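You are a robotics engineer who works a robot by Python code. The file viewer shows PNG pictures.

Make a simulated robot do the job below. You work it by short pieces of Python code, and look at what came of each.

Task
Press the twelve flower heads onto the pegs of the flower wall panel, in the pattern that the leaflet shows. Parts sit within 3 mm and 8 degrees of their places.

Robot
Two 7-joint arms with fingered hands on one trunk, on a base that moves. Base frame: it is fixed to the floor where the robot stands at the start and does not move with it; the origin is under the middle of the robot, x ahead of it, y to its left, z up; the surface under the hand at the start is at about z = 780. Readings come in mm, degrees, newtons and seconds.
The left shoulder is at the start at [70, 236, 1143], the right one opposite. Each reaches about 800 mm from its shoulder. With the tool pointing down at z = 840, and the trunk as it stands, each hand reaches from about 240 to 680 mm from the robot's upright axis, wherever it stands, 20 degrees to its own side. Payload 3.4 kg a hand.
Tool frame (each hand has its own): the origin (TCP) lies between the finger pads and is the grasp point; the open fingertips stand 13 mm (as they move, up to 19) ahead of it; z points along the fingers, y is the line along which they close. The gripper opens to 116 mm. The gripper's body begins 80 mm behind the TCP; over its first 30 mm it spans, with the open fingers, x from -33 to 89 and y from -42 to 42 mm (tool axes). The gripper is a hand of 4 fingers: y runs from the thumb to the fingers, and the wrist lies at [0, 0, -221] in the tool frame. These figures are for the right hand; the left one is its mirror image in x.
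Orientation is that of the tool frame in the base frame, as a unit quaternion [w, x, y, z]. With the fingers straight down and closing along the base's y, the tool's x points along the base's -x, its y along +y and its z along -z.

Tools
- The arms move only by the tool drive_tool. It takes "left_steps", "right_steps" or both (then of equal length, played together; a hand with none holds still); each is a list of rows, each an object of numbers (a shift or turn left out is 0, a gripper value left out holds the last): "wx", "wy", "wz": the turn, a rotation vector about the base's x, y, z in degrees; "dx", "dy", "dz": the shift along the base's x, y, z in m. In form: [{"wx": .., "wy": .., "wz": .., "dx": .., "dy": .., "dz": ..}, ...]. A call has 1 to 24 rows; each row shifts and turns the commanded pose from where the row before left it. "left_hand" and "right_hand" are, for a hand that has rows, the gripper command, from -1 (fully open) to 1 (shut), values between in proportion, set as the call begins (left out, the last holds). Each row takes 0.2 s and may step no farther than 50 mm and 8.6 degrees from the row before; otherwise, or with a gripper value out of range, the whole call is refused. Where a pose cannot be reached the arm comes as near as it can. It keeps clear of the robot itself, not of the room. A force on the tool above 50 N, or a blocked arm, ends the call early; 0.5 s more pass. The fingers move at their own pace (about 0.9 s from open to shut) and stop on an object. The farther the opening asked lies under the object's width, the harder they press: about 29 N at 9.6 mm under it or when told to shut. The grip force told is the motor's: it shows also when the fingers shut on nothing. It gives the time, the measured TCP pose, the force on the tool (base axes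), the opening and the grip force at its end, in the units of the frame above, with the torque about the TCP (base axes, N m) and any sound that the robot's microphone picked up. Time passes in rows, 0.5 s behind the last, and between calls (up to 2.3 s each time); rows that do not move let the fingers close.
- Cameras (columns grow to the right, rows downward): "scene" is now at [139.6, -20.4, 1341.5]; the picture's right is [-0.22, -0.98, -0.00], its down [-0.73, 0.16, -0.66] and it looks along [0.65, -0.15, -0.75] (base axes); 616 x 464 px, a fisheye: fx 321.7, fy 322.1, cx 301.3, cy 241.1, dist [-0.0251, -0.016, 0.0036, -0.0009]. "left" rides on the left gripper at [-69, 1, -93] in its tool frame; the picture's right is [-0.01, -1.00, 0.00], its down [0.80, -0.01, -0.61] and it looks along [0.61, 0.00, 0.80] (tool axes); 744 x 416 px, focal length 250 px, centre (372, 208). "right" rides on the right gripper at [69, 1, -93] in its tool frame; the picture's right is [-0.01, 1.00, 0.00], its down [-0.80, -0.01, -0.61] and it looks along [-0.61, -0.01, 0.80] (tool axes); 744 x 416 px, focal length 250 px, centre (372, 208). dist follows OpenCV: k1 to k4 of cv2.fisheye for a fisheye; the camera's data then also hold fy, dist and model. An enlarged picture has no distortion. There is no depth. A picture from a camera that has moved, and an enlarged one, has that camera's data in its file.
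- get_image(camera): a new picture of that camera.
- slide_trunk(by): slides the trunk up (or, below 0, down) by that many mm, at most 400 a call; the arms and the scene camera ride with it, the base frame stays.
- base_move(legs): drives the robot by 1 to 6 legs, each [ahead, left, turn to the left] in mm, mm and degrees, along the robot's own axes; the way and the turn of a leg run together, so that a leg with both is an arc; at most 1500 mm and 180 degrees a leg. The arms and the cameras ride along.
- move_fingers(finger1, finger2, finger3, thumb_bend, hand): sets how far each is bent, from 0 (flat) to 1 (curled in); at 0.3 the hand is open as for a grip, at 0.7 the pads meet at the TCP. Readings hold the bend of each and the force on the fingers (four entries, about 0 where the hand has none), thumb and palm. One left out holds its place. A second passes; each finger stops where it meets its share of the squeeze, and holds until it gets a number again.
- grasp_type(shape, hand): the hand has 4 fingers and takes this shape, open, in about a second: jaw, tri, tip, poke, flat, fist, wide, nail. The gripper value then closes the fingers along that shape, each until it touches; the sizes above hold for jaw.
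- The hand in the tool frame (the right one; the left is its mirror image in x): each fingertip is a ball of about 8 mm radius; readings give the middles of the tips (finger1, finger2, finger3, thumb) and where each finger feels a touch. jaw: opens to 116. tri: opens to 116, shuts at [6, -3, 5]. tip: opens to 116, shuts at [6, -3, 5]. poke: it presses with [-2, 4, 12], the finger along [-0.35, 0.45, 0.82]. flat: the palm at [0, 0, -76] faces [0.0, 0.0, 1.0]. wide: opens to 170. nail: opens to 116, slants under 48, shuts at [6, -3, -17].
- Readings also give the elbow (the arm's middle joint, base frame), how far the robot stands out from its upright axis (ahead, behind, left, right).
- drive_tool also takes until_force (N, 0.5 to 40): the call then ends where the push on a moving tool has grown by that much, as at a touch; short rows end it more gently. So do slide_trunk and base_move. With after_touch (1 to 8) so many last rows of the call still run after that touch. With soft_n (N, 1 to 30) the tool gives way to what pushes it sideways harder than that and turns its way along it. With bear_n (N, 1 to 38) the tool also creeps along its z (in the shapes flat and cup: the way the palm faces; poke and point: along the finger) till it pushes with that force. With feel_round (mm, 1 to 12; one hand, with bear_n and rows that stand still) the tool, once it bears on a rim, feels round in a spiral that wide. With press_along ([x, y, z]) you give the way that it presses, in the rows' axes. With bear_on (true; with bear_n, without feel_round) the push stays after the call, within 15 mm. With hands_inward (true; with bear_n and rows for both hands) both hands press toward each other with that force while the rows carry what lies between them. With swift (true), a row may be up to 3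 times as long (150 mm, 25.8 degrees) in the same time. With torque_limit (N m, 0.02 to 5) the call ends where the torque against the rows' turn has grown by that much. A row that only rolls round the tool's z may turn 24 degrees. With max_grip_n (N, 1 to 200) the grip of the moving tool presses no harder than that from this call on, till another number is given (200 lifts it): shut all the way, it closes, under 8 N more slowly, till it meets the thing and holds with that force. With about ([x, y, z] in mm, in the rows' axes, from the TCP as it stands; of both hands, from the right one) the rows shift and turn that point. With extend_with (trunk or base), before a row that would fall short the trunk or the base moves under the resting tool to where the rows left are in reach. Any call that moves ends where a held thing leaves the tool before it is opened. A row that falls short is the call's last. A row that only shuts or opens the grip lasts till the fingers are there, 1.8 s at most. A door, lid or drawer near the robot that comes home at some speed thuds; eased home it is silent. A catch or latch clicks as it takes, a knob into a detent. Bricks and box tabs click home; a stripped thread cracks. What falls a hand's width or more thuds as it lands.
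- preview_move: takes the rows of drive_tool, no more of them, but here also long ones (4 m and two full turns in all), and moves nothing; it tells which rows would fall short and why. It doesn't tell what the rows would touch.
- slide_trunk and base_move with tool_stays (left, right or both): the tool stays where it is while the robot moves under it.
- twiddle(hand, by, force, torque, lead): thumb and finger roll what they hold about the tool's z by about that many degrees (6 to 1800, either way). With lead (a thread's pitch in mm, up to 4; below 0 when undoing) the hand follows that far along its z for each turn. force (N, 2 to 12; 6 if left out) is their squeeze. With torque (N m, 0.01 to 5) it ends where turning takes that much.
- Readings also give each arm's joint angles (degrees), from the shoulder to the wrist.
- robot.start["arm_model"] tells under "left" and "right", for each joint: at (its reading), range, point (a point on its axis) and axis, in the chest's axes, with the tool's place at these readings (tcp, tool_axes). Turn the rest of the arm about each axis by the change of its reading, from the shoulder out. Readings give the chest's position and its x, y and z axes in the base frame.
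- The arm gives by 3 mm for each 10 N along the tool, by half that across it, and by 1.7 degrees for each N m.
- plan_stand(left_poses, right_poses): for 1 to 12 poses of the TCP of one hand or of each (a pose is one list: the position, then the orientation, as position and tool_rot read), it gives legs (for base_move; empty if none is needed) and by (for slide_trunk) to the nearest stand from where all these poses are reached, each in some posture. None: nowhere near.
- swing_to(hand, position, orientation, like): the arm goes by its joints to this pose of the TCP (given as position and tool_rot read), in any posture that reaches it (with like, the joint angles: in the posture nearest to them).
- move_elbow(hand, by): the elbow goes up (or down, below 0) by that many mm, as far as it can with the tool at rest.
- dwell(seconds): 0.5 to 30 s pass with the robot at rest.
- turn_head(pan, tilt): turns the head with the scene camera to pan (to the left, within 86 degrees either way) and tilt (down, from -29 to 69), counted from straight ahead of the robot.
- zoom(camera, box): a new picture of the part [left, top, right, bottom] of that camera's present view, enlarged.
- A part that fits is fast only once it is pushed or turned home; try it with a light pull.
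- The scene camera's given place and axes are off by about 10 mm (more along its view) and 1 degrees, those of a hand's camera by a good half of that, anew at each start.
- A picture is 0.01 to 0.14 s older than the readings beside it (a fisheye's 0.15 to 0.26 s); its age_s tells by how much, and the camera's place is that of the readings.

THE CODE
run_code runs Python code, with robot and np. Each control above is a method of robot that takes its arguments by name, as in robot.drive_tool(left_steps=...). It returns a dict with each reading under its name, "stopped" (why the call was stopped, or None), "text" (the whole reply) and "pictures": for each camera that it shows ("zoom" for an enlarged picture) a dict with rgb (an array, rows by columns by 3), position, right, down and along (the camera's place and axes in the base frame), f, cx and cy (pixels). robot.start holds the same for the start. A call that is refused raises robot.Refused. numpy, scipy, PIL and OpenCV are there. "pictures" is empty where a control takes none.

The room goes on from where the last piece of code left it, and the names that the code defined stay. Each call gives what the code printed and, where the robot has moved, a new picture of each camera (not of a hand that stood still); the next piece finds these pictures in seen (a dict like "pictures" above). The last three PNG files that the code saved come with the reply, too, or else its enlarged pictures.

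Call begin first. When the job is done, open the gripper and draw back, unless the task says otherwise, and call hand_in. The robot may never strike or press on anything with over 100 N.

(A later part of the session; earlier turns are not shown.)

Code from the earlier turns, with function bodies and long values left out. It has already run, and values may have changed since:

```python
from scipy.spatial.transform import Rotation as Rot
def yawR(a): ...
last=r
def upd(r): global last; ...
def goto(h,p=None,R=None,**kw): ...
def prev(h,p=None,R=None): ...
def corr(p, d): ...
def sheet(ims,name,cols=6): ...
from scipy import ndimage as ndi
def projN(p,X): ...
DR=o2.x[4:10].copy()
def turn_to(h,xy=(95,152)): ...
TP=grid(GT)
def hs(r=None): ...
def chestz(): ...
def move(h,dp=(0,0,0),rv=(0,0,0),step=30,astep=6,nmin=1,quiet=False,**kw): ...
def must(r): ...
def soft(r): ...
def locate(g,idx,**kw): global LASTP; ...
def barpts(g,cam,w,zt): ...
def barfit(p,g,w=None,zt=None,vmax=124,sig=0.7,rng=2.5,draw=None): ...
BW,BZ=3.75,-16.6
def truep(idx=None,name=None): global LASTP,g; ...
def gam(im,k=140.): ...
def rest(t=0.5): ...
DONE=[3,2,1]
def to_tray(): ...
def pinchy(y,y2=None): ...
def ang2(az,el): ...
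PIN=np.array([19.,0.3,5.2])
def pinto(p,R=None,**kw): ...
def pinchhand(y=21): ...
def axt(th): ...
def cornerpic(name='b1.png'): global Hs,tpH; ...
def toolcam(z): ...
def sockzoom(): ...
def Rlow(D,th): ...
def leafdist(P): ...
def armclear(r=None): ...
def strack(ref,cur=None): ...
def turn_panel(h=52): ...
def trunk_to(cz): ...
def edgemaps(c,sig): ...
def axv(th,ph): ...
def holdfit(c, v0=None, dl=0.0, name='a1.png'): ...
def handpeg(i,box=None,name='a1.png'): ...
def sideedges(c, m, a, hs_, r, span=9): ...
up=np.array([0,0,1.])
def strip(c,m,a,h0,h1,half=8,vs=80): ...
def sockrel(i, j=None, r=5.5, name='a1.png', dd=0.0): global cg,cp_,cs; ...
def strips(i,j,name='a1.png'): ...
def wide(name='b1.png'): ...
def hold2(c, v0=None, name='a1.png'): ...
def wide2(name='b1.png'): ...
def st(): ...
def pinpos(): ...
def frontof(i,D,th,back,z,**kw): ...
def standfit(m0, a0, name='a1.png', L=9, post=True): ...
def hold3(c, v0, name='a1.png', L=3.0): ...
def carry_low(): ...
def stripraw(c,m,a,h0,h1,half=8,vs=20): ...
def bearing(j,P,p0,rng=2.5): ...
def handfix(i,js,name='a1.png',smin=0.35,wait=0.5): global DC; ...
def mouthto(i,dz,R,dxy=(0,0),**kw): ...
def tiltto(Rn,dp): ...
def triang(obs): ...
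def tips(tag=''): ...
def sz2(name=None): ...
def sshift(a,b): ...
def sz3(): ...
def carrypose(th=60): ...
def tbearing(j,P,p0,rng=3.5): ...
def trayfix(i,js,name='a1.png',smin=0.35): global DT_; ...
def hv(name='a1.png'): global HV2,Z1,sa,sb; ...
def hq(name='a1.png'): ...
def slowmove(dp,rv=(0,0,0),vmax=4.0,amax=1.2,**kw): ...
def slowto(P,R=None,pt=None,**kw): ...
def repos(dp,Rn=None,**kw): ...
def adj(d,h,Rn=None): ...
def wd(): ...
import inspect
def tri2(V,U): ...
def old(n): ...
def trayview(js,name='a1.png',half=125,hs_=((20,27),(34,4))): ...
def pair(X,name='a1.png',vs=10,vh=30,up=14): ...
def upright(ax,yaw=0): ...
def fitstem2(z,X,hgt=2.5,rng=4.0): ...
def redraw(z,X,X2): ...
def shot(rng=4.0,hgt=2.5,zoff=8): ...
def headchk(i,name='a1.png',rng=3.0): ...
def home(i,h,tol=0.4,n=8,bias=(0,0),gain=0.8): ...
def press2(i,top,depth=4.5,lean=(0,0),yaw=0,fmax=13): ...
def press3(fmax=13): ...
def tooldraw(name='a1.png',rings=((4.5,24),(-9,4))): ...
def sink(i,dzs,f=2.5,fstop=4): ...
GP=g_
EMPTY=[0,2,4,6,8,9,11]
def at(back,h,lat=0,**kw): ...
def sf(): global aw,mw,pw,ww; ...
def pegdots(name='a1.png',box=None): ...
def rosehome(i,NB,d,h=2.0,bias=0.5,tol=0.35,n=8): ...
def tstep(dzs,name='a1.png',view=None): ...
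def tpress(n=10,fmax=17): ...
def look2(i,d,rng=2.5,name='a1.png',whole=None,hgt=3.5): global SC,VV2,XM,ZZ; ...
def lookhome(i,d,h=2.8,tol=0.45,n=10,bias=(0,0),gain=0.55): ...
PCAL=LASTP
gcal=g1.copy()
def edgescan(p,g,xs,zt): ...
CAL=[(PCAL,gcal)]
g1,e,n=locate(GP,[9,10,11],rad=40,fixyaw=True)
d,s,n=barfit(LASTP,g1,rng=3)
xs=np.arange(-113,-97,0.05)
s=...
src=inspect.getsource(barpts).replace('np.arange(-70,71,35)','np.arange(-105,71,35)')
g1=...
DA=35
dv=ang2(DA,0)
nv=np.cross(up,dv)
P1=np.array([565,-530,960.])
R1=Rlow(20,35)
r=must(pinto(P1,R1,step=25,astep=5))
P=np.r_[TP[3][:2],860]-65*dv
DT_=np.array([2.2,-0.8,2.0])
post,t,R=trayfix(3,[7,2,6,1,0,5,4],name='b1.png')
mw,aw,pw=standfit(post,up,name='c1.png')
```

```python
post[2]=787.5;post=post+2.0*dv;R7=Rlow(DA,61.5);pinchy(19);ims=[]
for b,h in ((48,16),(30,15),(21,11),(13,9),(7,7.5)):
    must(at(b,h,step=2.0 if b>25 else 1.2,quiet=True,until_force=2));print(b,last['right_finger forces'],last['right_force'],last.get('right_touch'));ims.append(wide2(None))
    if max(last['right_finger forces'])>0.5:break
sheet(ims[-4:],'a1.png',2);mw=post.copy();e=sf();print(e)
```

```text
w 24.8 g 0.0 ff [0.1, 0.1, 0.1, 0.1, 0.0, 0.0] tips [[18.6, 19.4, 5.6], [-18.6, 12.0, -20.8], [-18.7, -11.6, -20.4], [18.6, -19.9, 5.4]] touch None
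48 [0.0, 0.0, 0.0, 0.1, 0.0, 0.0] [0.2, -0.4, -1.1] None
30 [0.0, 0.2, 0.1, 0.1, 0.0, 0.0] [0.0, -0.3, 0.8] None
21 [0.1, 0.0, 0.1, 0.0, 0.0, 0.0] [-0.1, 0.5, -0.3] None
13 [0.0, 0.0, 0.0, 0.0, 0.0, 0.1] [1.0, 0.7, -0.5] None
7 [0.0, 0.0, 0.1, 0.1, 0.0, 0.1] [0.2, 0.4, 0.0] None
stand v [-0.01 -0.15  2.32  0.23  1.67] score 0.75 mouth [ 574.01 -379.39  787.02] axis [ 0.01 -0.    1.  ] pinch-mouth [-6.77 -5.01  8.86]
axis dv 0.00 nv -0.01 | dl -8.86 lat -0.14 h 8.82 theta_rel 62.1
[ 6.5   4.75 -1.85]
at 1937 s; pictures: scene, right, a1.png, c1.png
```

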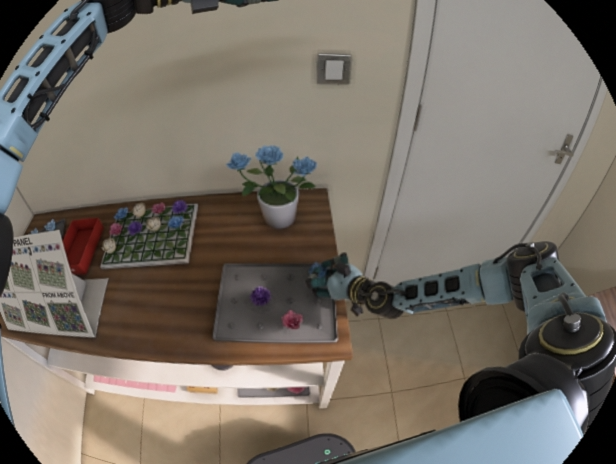

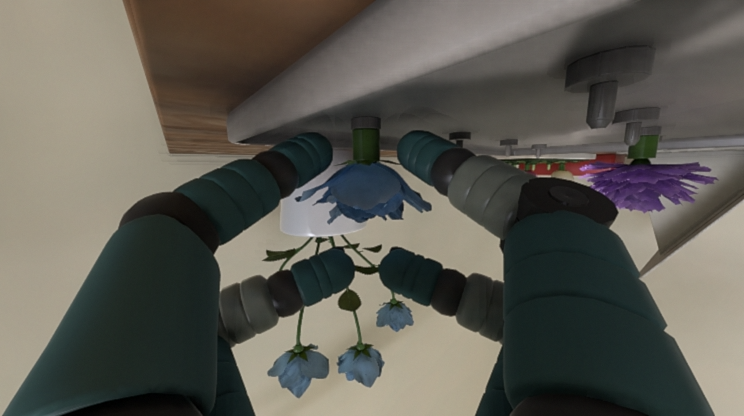

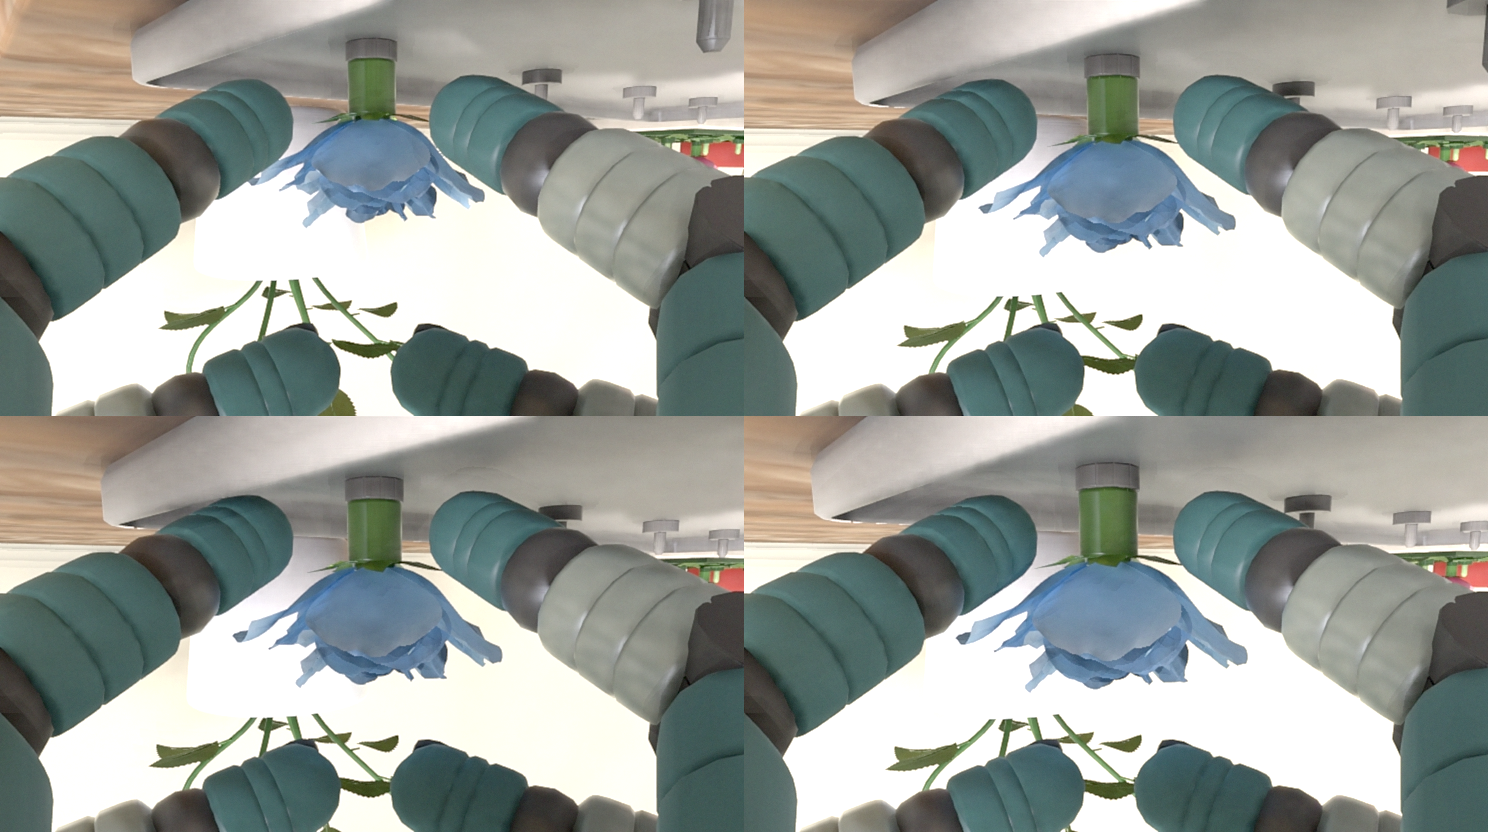

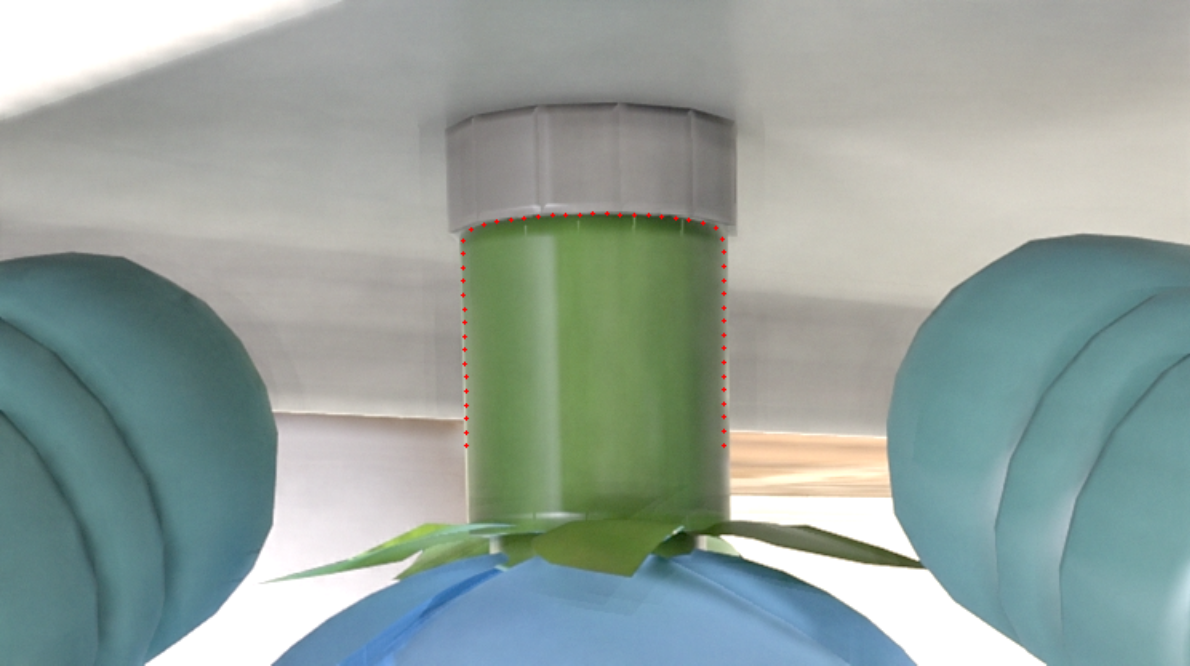

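```python
slowmove(e-1.5*dv,vmax=1.2);pinchy(16.5);e=sf()
def pb(i,js):
    post_,t,R=trayfix(i,js,name='b1.png');v=t+R.apply(PIN)-post_;print('   by bearings: dl %.2f lat %.2f'%(v@dv-0.4,v@nv));return v@dv-0.4
pb(3,[7,2,6,1,0,5,4]);pb(3,[7,2,6,1,0,5,4]);print(e@dv,e@nv,e[2])
```

```text
w 18.8 g 0.1 ff [0.0, 0.1, 0.0, 0.1, 0.0, 0.0] tips [[18.7, 17.1, 5.0], [-18.6, 12.0, -20.8], [-18.7, -11.6, -20.4], [18.4, -16.6, 5.0]] touch None
stand v [ 0.6  -0.25 -0.32 -0.18 -1.11] score 0.83 mouth [ 573.39 -379.09  786.82] axis [-0.01 -0.01  1.  ] pinch-mouth [-1.19 -1.65  6.8 ]
axis dv -0.01 nv -0.01 | dl -2.22 lat -0.63 h 6.83 theta_rel 61.0
   bearings [(3, 0.66, 0.62), (7, 0.46, 0.64), (2, 0.14, 0.67), (6, 0.24, 0.54), (0, -0.66, 0.41), (4, 1.46, 0.62)] res [-0.11 -0.01  0.25  0.01  0.63 -1.58] e [ 0.51 -0.62  0.26]
   post in FK [ 570.04 -381.29  786.8 ] dist 95.06
   by bearings: dl 1.69 lat -0.78
   bearings [(3, -0.0, 0.63), (7, -0.04, 0.68), (2, -0.5, 0.69), (6, -0.26, 0.54), (0, -1.3, 0.47), (4, 1.0, 0.65)] res [-0.1  -0.01  0.24  0.01  0.65 -1.65] e [ 0.11 -0.13  0.29]
   post in FK [ 570.03 -381.31  786.8 ] dist 95.04
   by bearings: dl 1.71 lat -0.78
1.4160139179427398 0.6327611472024484 0.19596643980773026
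at 1940 s; pictures: scene, right, c1.png, b1.png
```

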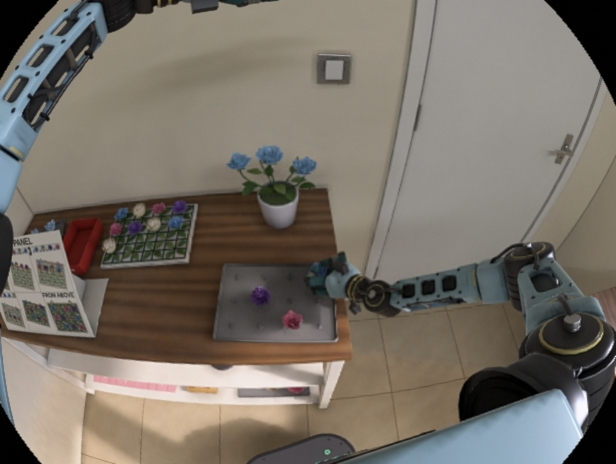

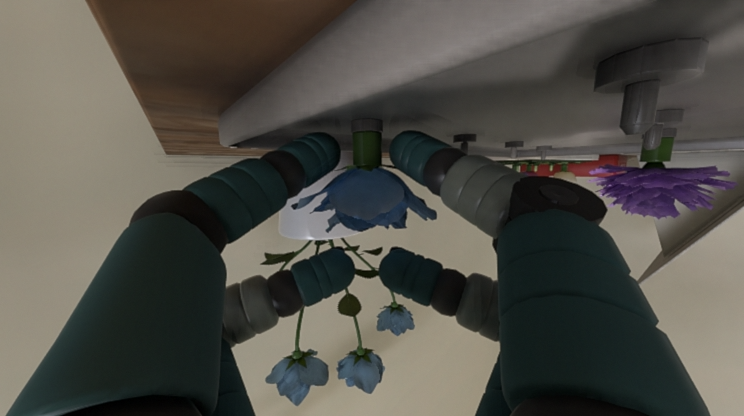

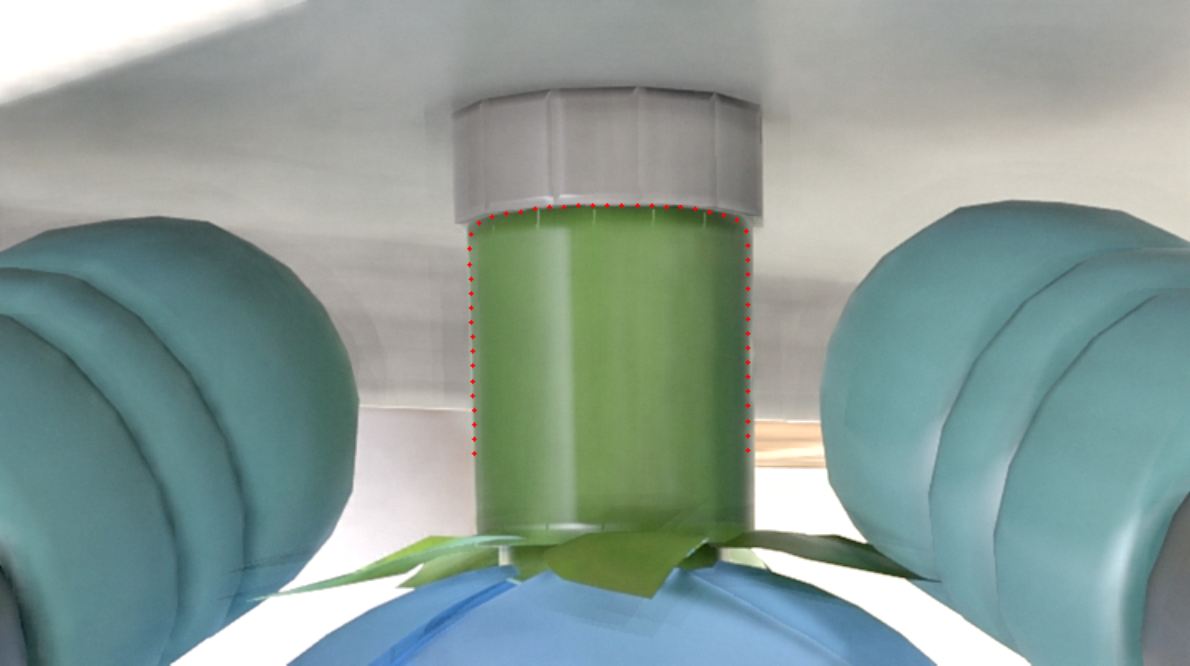

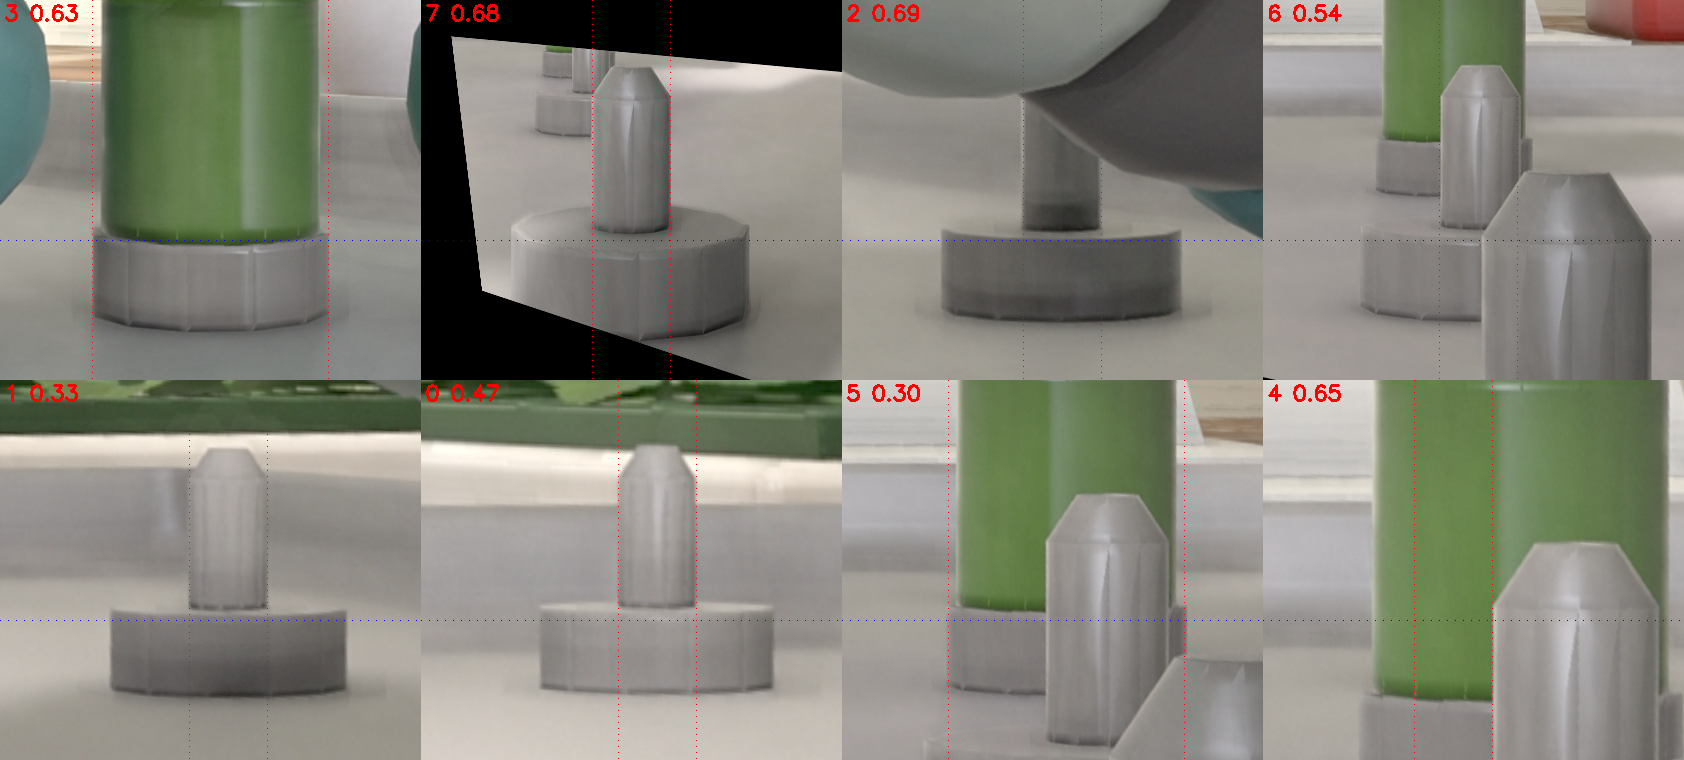

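```python
for k in range(6):
    slowmove(e*0.8,vmax=1);e=sf()
    if abs(e@ww)<0.45 and abs(e@nv)<0.9 and abs(e@aw)<0.9:break
assert abs(e@ww)<0.5
upd(robot.drive_tool(right_steps=[{}],max_grip_n=4.5))
for y in(13.5,12,10.2):pinchy(y)
HV2=np.array([7,0.5,62,0,-0.8]);ims=[sz2()]
soft(upd(robot.slide_trunk(by=4.)));hq();ims.append(sz2())
soft(upd(robot.slide_trunk(by=7.)));hq();ims.append(sz2());rest(4);hq();ims.append(sz2());sheet(ims,'b1.png',2)
```

```text
stand v [ 1.65 -1.05 -0.78  0.02  0.62] score 0.84 mouth [ 571.73 -378.18  785.88] axis [ 0.   -0.01  1.  ] pinch-mouth [-0.4  -0.35  6.83]
axis dv -0.00 nv -0.01 | dl -0.90 lat -0.01 h 6.83 theta_rel 61.6
w 13.1 g 0.2 ff [0.0, 0.0, 0.1, 0.0, 0.1, 0.0] tips [[19.0, 14.1, 5.3], [-18.6, 12.0, -20.8], [-18.7, -11.6, -20.4], [18.1, -14.4, 4.9]] touch None
w 10.2 g 1.1 ff [0.7, 0.1, 0.0, 0.0, 0.6, 0.0] tips [[19.0, 12.9, 5.1], [-18.6, 12.0, -20.8], [-18.7, -11.6, -20.4], [19.2, -12.6, 4.8]] touch [[18.4, 5.8, 3.3], None, None, [18.8, -5.2, 4.7]]
w 8.1 g 2.9 ff [2.2, 0.0, 0.0, 0.0, 2.5, 0.1] tips [[19.0, 12.9, 5.1], [-18.6, 12.0, -20.8], [-18.7, -11.6, -20.4], [17.0, -11.6, 5.2]] touch [[18.6, 6.7, 3.2], None, None, [18.4, -3.6, 4.4]]
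w 8.1 g 2.5 ff [2.2, 0.0, 0.1, 0.0, 2.4, 0.0] tips [[19.0, 12.9, 5.1], [-18.6, 12.0, -20.8], [-18.7, -11.6, -20.4], [16.9, -9.7, 4.6]] touch [[18.7, 6.4, 3.5], None, None, [18.2, -3.2, 2.5]]
   hold h0 6.36 y 1.43 theta 64.2 roll 5.5 dl 1.13 score 0.72 mouth [24.89  0.82  6.33]
w 8.1 g 2.1 ff [2.4, 0.1, 0.0, 0.1, 2.3, 0.0] tips [[19.0, 12.9, 5.1], [-18.6, 12.0, -20.8], [-18.7, -11.6, -20.4], [16.9, -9.7, 4.6]] touch [[18.1, 7.5, 3.4], None, None, [18.5, -4.6, 3.3]]
   hold h0 6.38 y 1.50 theta 64.1 roll 5.1 dl 0.92 score 0.77 mouth [24.82  0.94  6.55]
w 8.1 g 3.1 ff [2.3, 0.1, 0.0, 0.0, 2.4, 0.0] tips [[19.0, 12.9, 5.1], [-18.6, 12.0, -20.8], [-18.7, -11.6, -20.4], [16.9, -9.7, 4.6]] touch [[18.0, 7.0, 2.8], None, None, [17.9, -4.6, 3.1]]
   hold h0 6.36 y 1.51 theta 63.9 roll 5.1 dl 1.02 score 0.78 mouth [24.84  0.94  6.47]
at 1950 s; pictures: scene, right, left, c1.png, a1.png, b1.png
```

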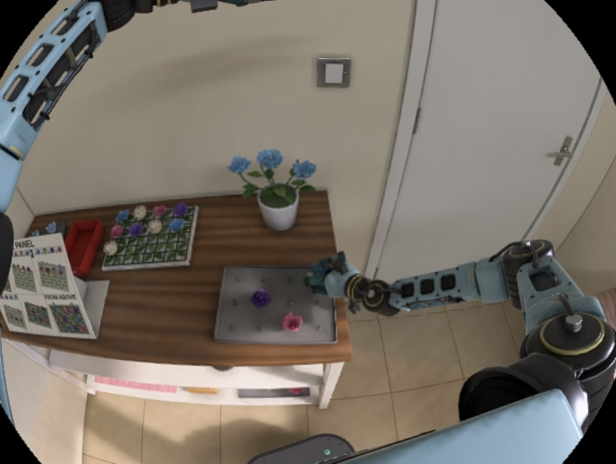

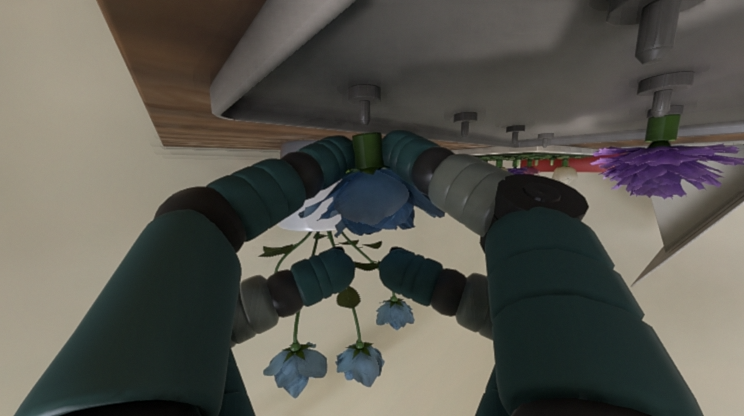

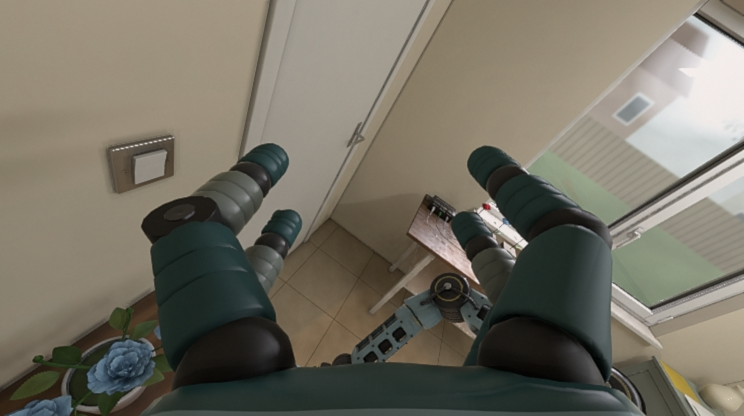

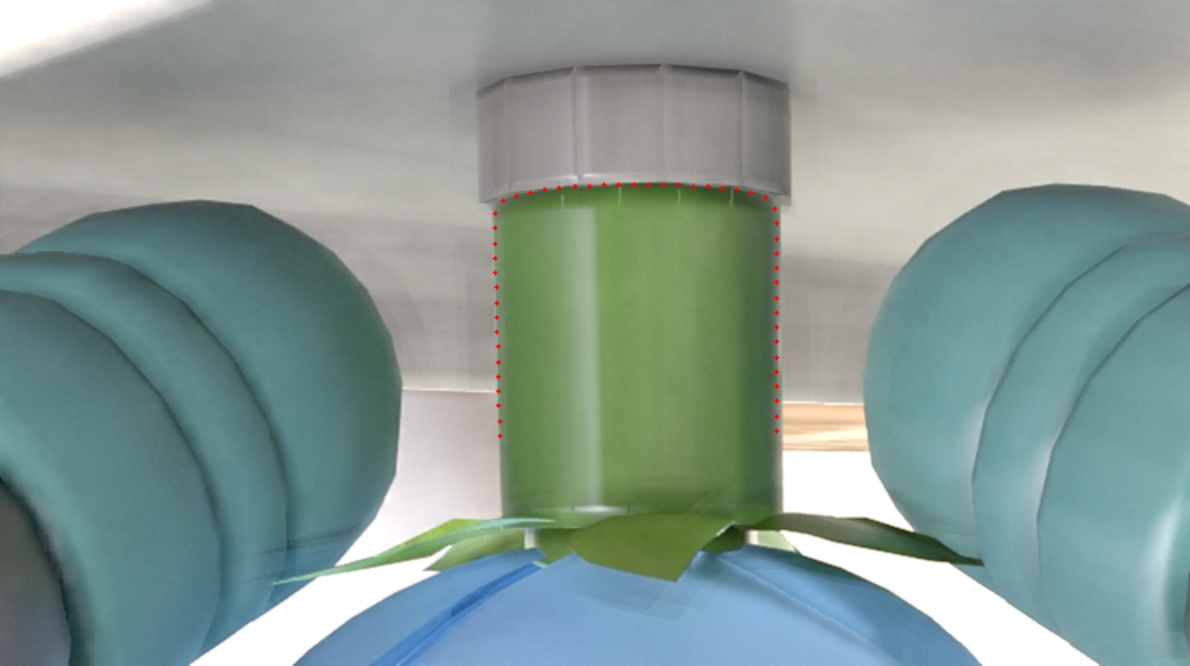

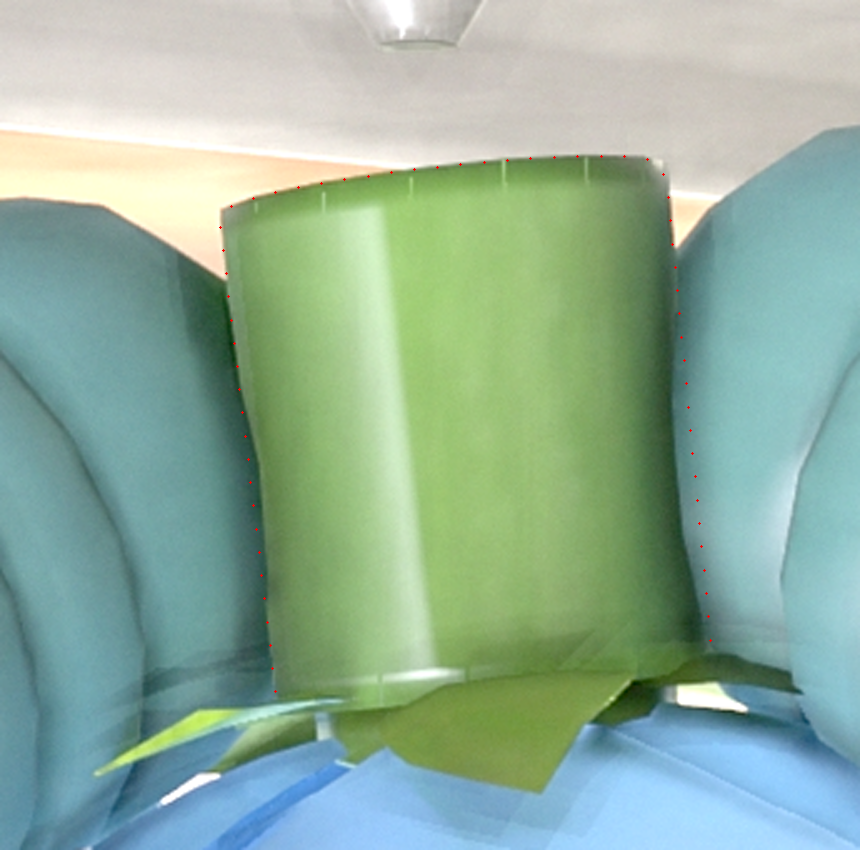

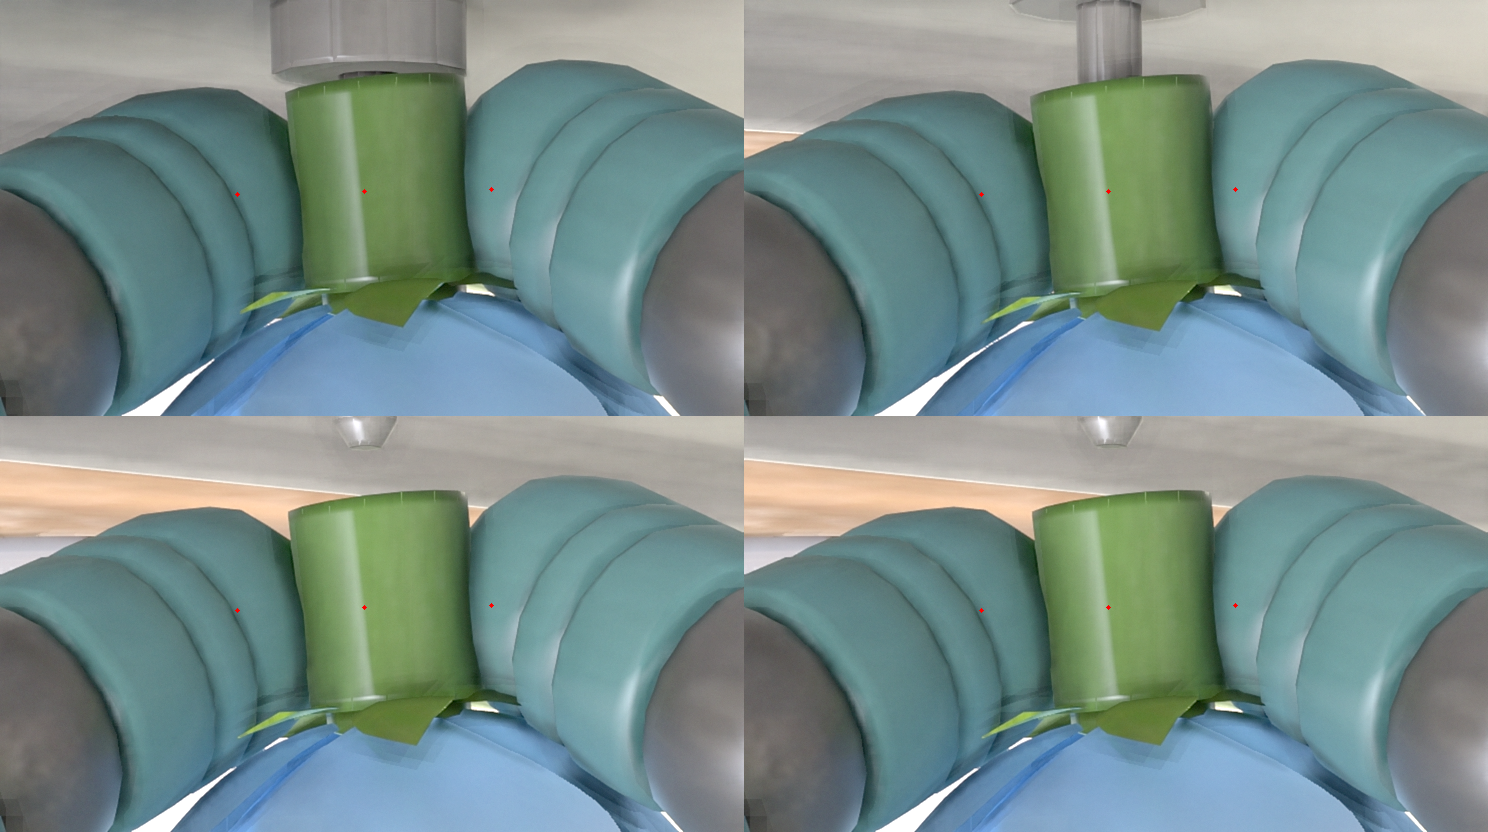

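```python
slowmove(-0.8*nv,vmax=1);rest();ims=[sz2()]
Zc=toolcam(robot.zoom(camera='right',box=[304,95,428,164.3])['pictures']['zoom']);ims=[gam(Zc['rgb'],150.)]
for dz in (-3.5,-3):
    soft(upd(robot.slide_trunk(by=dz)));hs();print(last['right_force']);Zc=toolcam(robot.zoom(camera='right',box=[304,95,428,164.3])['pictures']['zoom']);ims.append(gam(Zc['rgb'],150.))
    if last['right_force'][2]>1.5:break
sheet(ims,'a1.png',2)
```

```text
w 8.1 g 2.8 ff [2.3, 0.1, 0.0, 0.0, 2.3, 0.0] tips [[19.0, 12.9, 5.1], [-18.6, 12.0, -20.8], [-18.7, -11.6, -20.4], [16.9, -9.7, 4.6]] touch [[17.4, 6.7, 3.3], None, None, [18.3, -4.3, 2.7]]
[-0.6, 0.1, 0.1]
w 8.1 g 2.7 ff [2.3, 0.0, 0.0, 0.1, 2.3, 0.0] tips [[19.0, 12.9, 5.1], [-18.6, 12.0, -20.8], [-18.7, -11.6, -20.4], [16.9, -9.7, 4.6]] touch [[18.5, 7.1, 3.6], None, None, [17.7, -3.9, 3.1]]
[0.0, 0.1, 0.6]
at 1953 s; pictures: scene, right, left, a1.png
```

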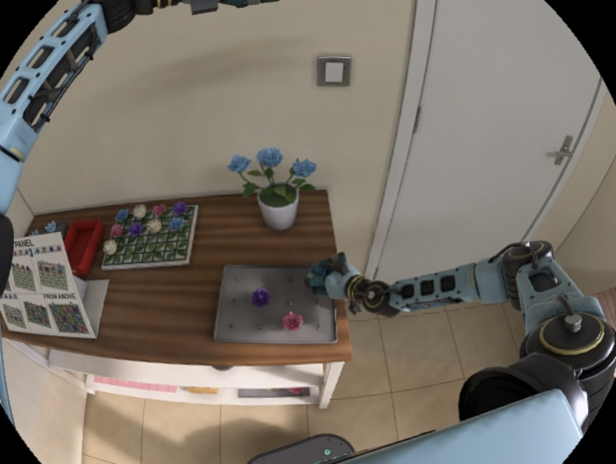

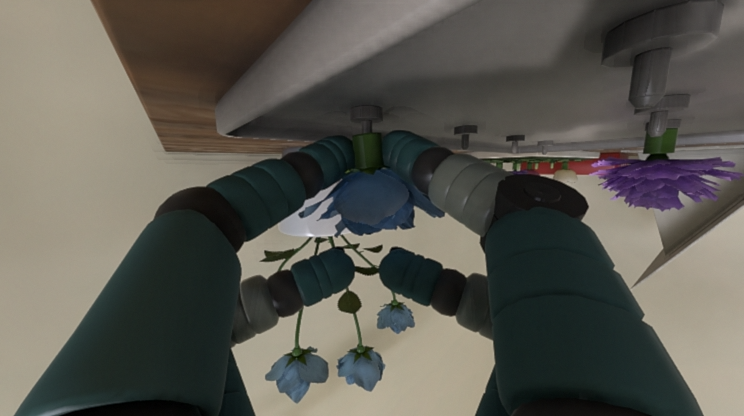

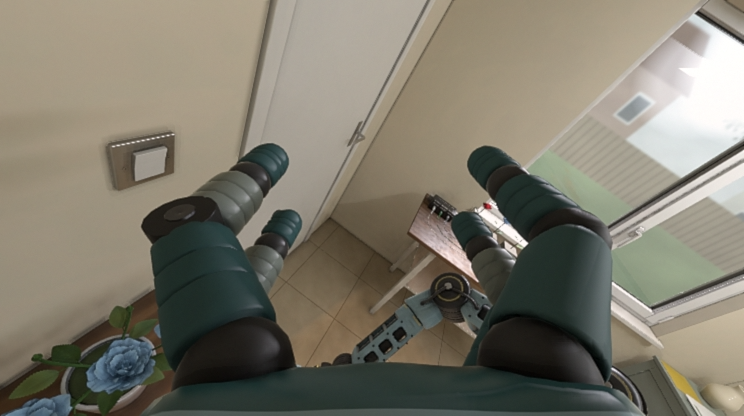

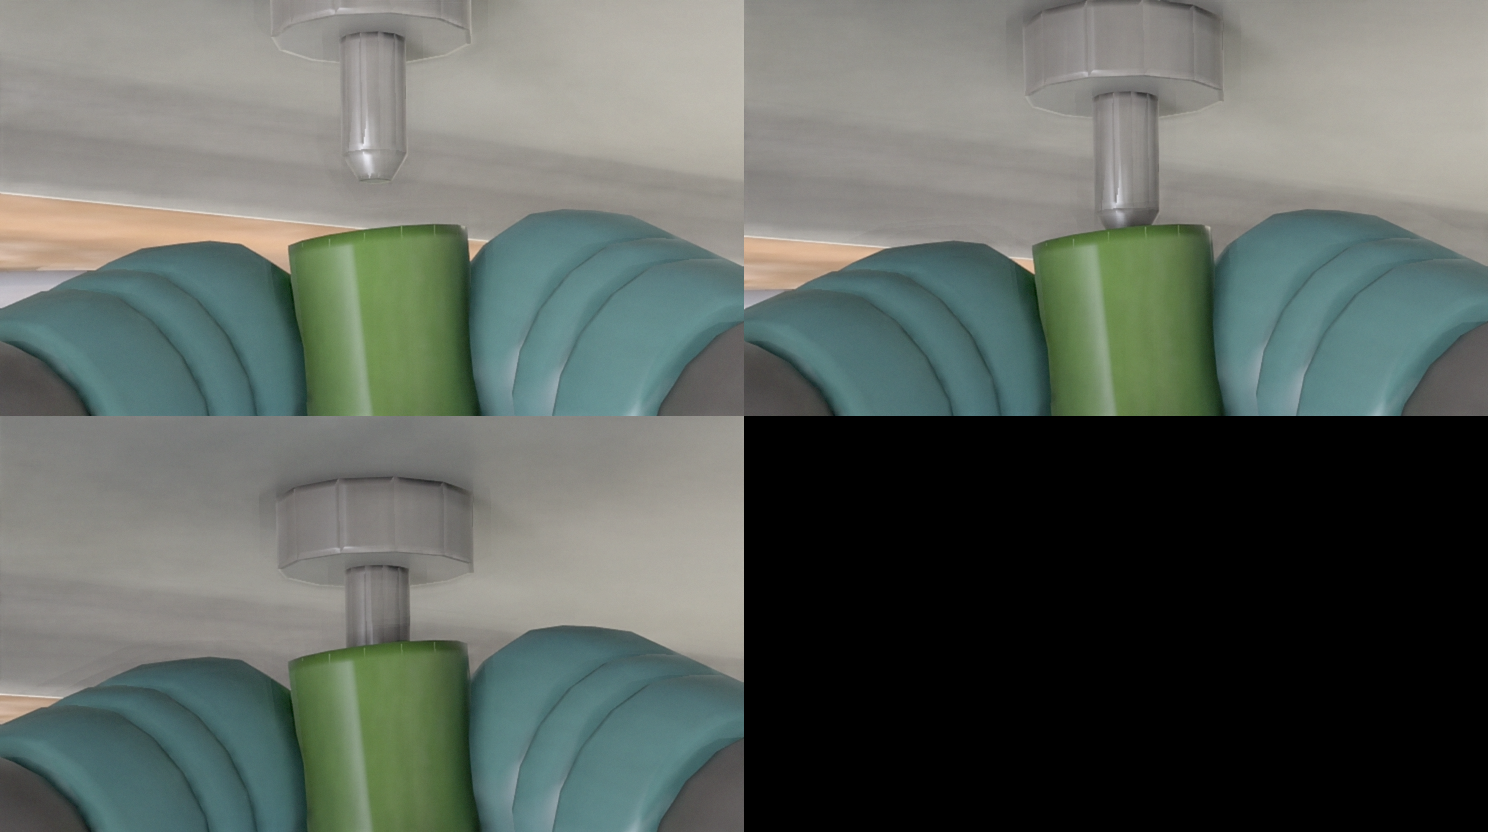

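```python
soft(upd(robot.slide_trunk(by=-4.3)));print(last['right_force']);pinchy(13.8);pinchy(16.5);aw=up.copy();e=sf()
for k in range(6):
    e=e-1.6*ww
    if k and abs(e@ww)<0.45 and abs(e@nv)<0.7 and abs(e@aw)<0.9:break
    slowmove(e*0.8,vmax=1);e=sf()
print(e@ww,e@nv,e@aw)
```

```text
[-0.2, 0.8, 1.3]
w 11.9 g 0.1 ff [0.4, 0.0, 0.1, 0.0, 0.2, 0.0] tips [[19.0, 12.9, 5.1], [-18.6, 12.0, -20.8], [-18.7, -11.6, -20.4], [17.2, -14.3, 3.3]] touch [[19.5, 6.4, 2.6], None, None, None]
w 17.6 g 0.0 ff [0.1, 0.0, 0.1, 0.0, 0.0, 0.1] tips [[19.0, 15.6, 4.6], [-18.6, 12.0, -20.8], [-18.7, -11.6, -20.4], [19.0, -16.7, 5.0]] touch None
stand v [0.93 0.8  9.91 2.56 7.39] score 0.57 mouth [ 579.27 -371.67  785.29] axis [0.13 0.04 0.99] pinch-mouth [-5.56 -9.08  7.76]
axis dv 0.13 nv -0.04 | dl -11.08 lat -3.96 h 6.62 theta_rel 69.2
stand v [-2.42  0.16 19.14 -1.87  4.28] score 0.65 mouth [ 596.37 -363.13  782.73] axis [0.17 0.11 0.98] pinch-mouth [-18.53 -10.06   9.96]
axis dv 0.20 nv -0.01 | dl -22.94 lat 2.45 h 5.47 theta_rel 73.5
stand v [ 0.53  0.71 -6.15  0.51  9.98] score 0.53 mouth [ 591.14 -366.05  784.37] axis [0.32 0.19 0.93] pinch-mouth [ 0.94 -1.06  7.84]
axis dv 0.37 nv -0.02 | dl -3.15 lat -1.23 h 7.37 theta_rel 83.5
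stand v [-0.48 -0.96 -2.11  1.41 -3.96] score 0.56 mouth [ 589.56 -367.67  783.68] axis [0.28 0.14 0.95] pinch-mouth [1.53 1.05 7.3 ]
axis dv 0.30 nv -0.05 | dl -0.85 lat 0.33 h 7.51 theta_rel 79.5
stand v [-0.04  0.08 -0.35 -0.62 -0.2 ] score 0.56 mouth [ 589.3  -367.89  783.81] axis [0.27 0.14 0.95] pinch-mouth [1.81 1.15 7.28]
axis dv 0.30 nv -0.04 | dl -0.55 lat 0.17 h 7.59 theta_rel 79.4
stand v [ 0.27  0.26  2.86 -0.1   0.56] score 0.57 mouth [ 591.55 -366.09  783.66] axis [0.27 0.15 0.95] pinch-mouth [-0.68 -0.26  7.52]
axis dv 0.31 nv -0.03 | dl -3.41 lat 0.41 h 6.92 theta_rel 79.8
stand v [ 0.12  0.08  1.05  0.3  -0.1 ] score 0.57 mouth [ 592.36 -365.41  783.6 ] axis [0.28 0.14 0.95] pinch-mouth [-1.41 -0.91  7.48]
axis dv 0.31 nv -0.04 | dl -4.31 lat 0.32 h 6.59 theta_rel 79.7
3.509204190300711 -0.338898552358101 0.40754677249622967
at 1971 s; pictures: scene, right, left, c1.png
```

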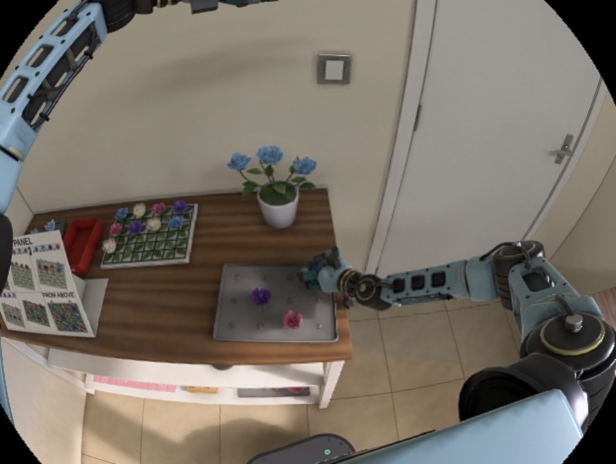

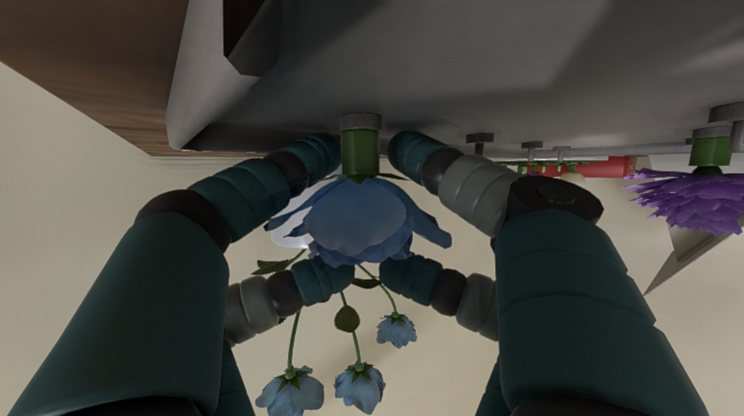

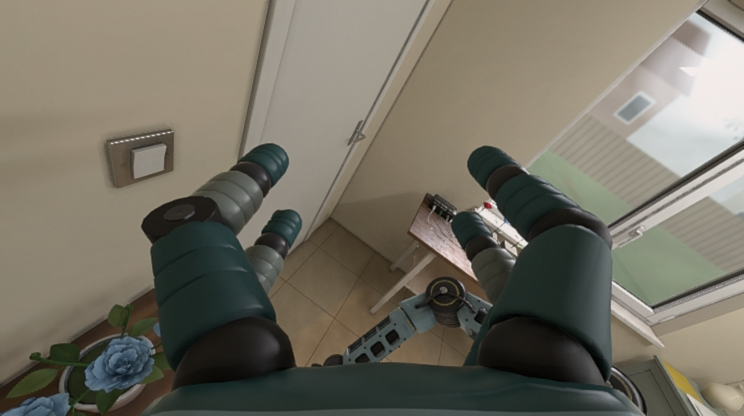

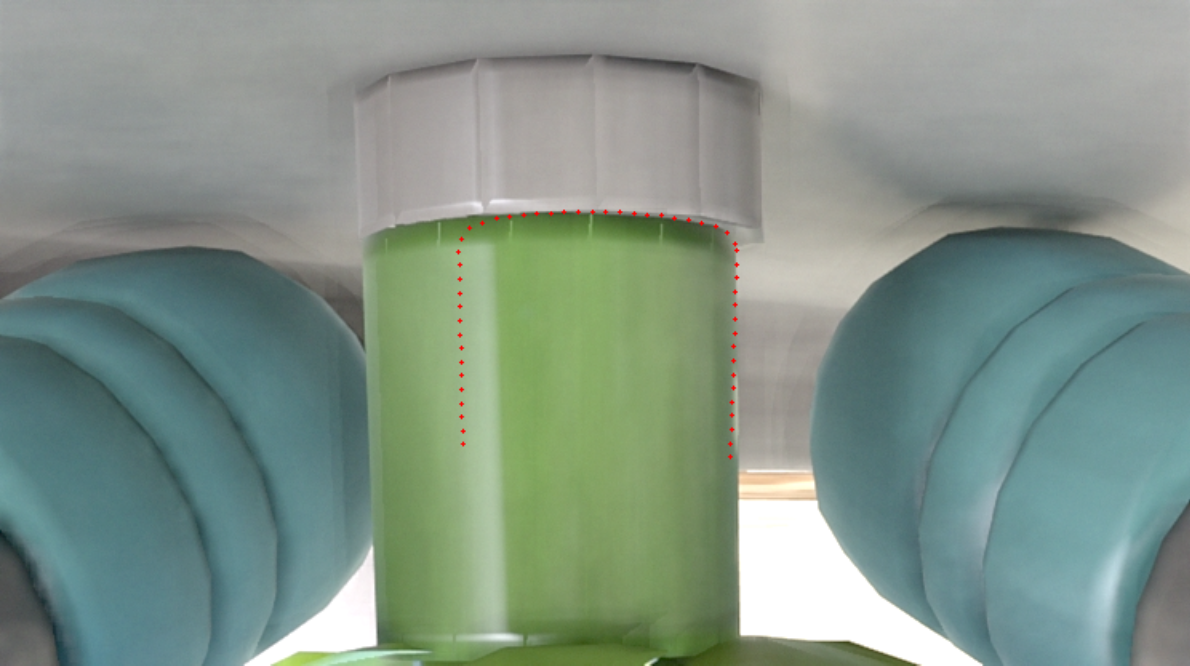

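```python
import inspect
r=robot.dwell(seconds=0.6)
print(r['text'])
from PIL import Image
Image.fromarray(robot.get_image(camera='right')['pictures']['right']['rgb']).resize((1488,832)).save('a1.png')
```

```text
clock: 1971.9
left_position: [583.4, -321.1, 1465.5]
left_tool_rot: [0.456, 0.264, 0.674, -0.517]
left_force: [0.1, -0.1, 0.5]
left_mean force: [-0.34, -0.07, 0.21]
left_ft_torque: [0.01, -0.02, 0.0]
left_width: 81.1
left_grip_force: 0.3
left_shape: jaw
left_bend: [0.42, 0.42, 0.42, 0.42]
left_finger forces: [0.0, 0.1, 0.1, 0.0, 0.1, 0.0]
left_fingertips: [[-19.6, 49.2, 5.2], [18.5, 48.5, 4.9], [19.0, -47.8, 5.2], [-18.6, -49.1, 4.8]]
left_joint angles: [106.1, 2.2, -71.9, 44.6, -29.9, 48.3, -116.3]
left_elbow: [248.0, -1.4, 1352.5]
right_position: [594.3, -364.4, 810.7]
right_tool_rot: [0.489, -0.257, 0.819, 0.156]
right_force: [0.3, 0.7, 3.2]
right_mean force: [0.48, 0.27, 2.71]
right_ft_torque: [0.04, 0.03, 0.03]
right_width: 17.1
right_grip_force: 1.7
right_shape: fingers
right_bend: [0.65, 0.73, 0.73, 0.65]
right_finger forces: [2.8, 0.0, 0.1, 0.0, 0.2, 0.0]
right_fingertips: [[19.5, 16.8, 5.2], [-18.6, 12.0, -20.8], [-18.7, -11.6, -20.4], [18.3, -16.3, 4.2]]
right_touch: [[23.0, 17.1, 14.1], -, -, -]
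right_joint angles: [45.2, 49.6, -95.3, 82.5, -52.3, -25.0, 37.9]
right_elbow: [302.4, -656.9, 1129.6]
trunk travel left (down, up): [-775.0, 165.0]
robot x, y, heading: [-17.7, -304.9, 16.0]
stands out: [639.0, 263.0, 296.0, 493.0]
chest position: [-8.3, -305.4, 1268.6]
chest axes: [[0.9623, 0.2721, -0.0027], [-0.2721, 0.9623, 0.0009], [0.0028, -0.0002, 1.0]]
head pan, tilt: [-22.1, 49.9]
at 1972 s; pictures: scene, a1.png
```

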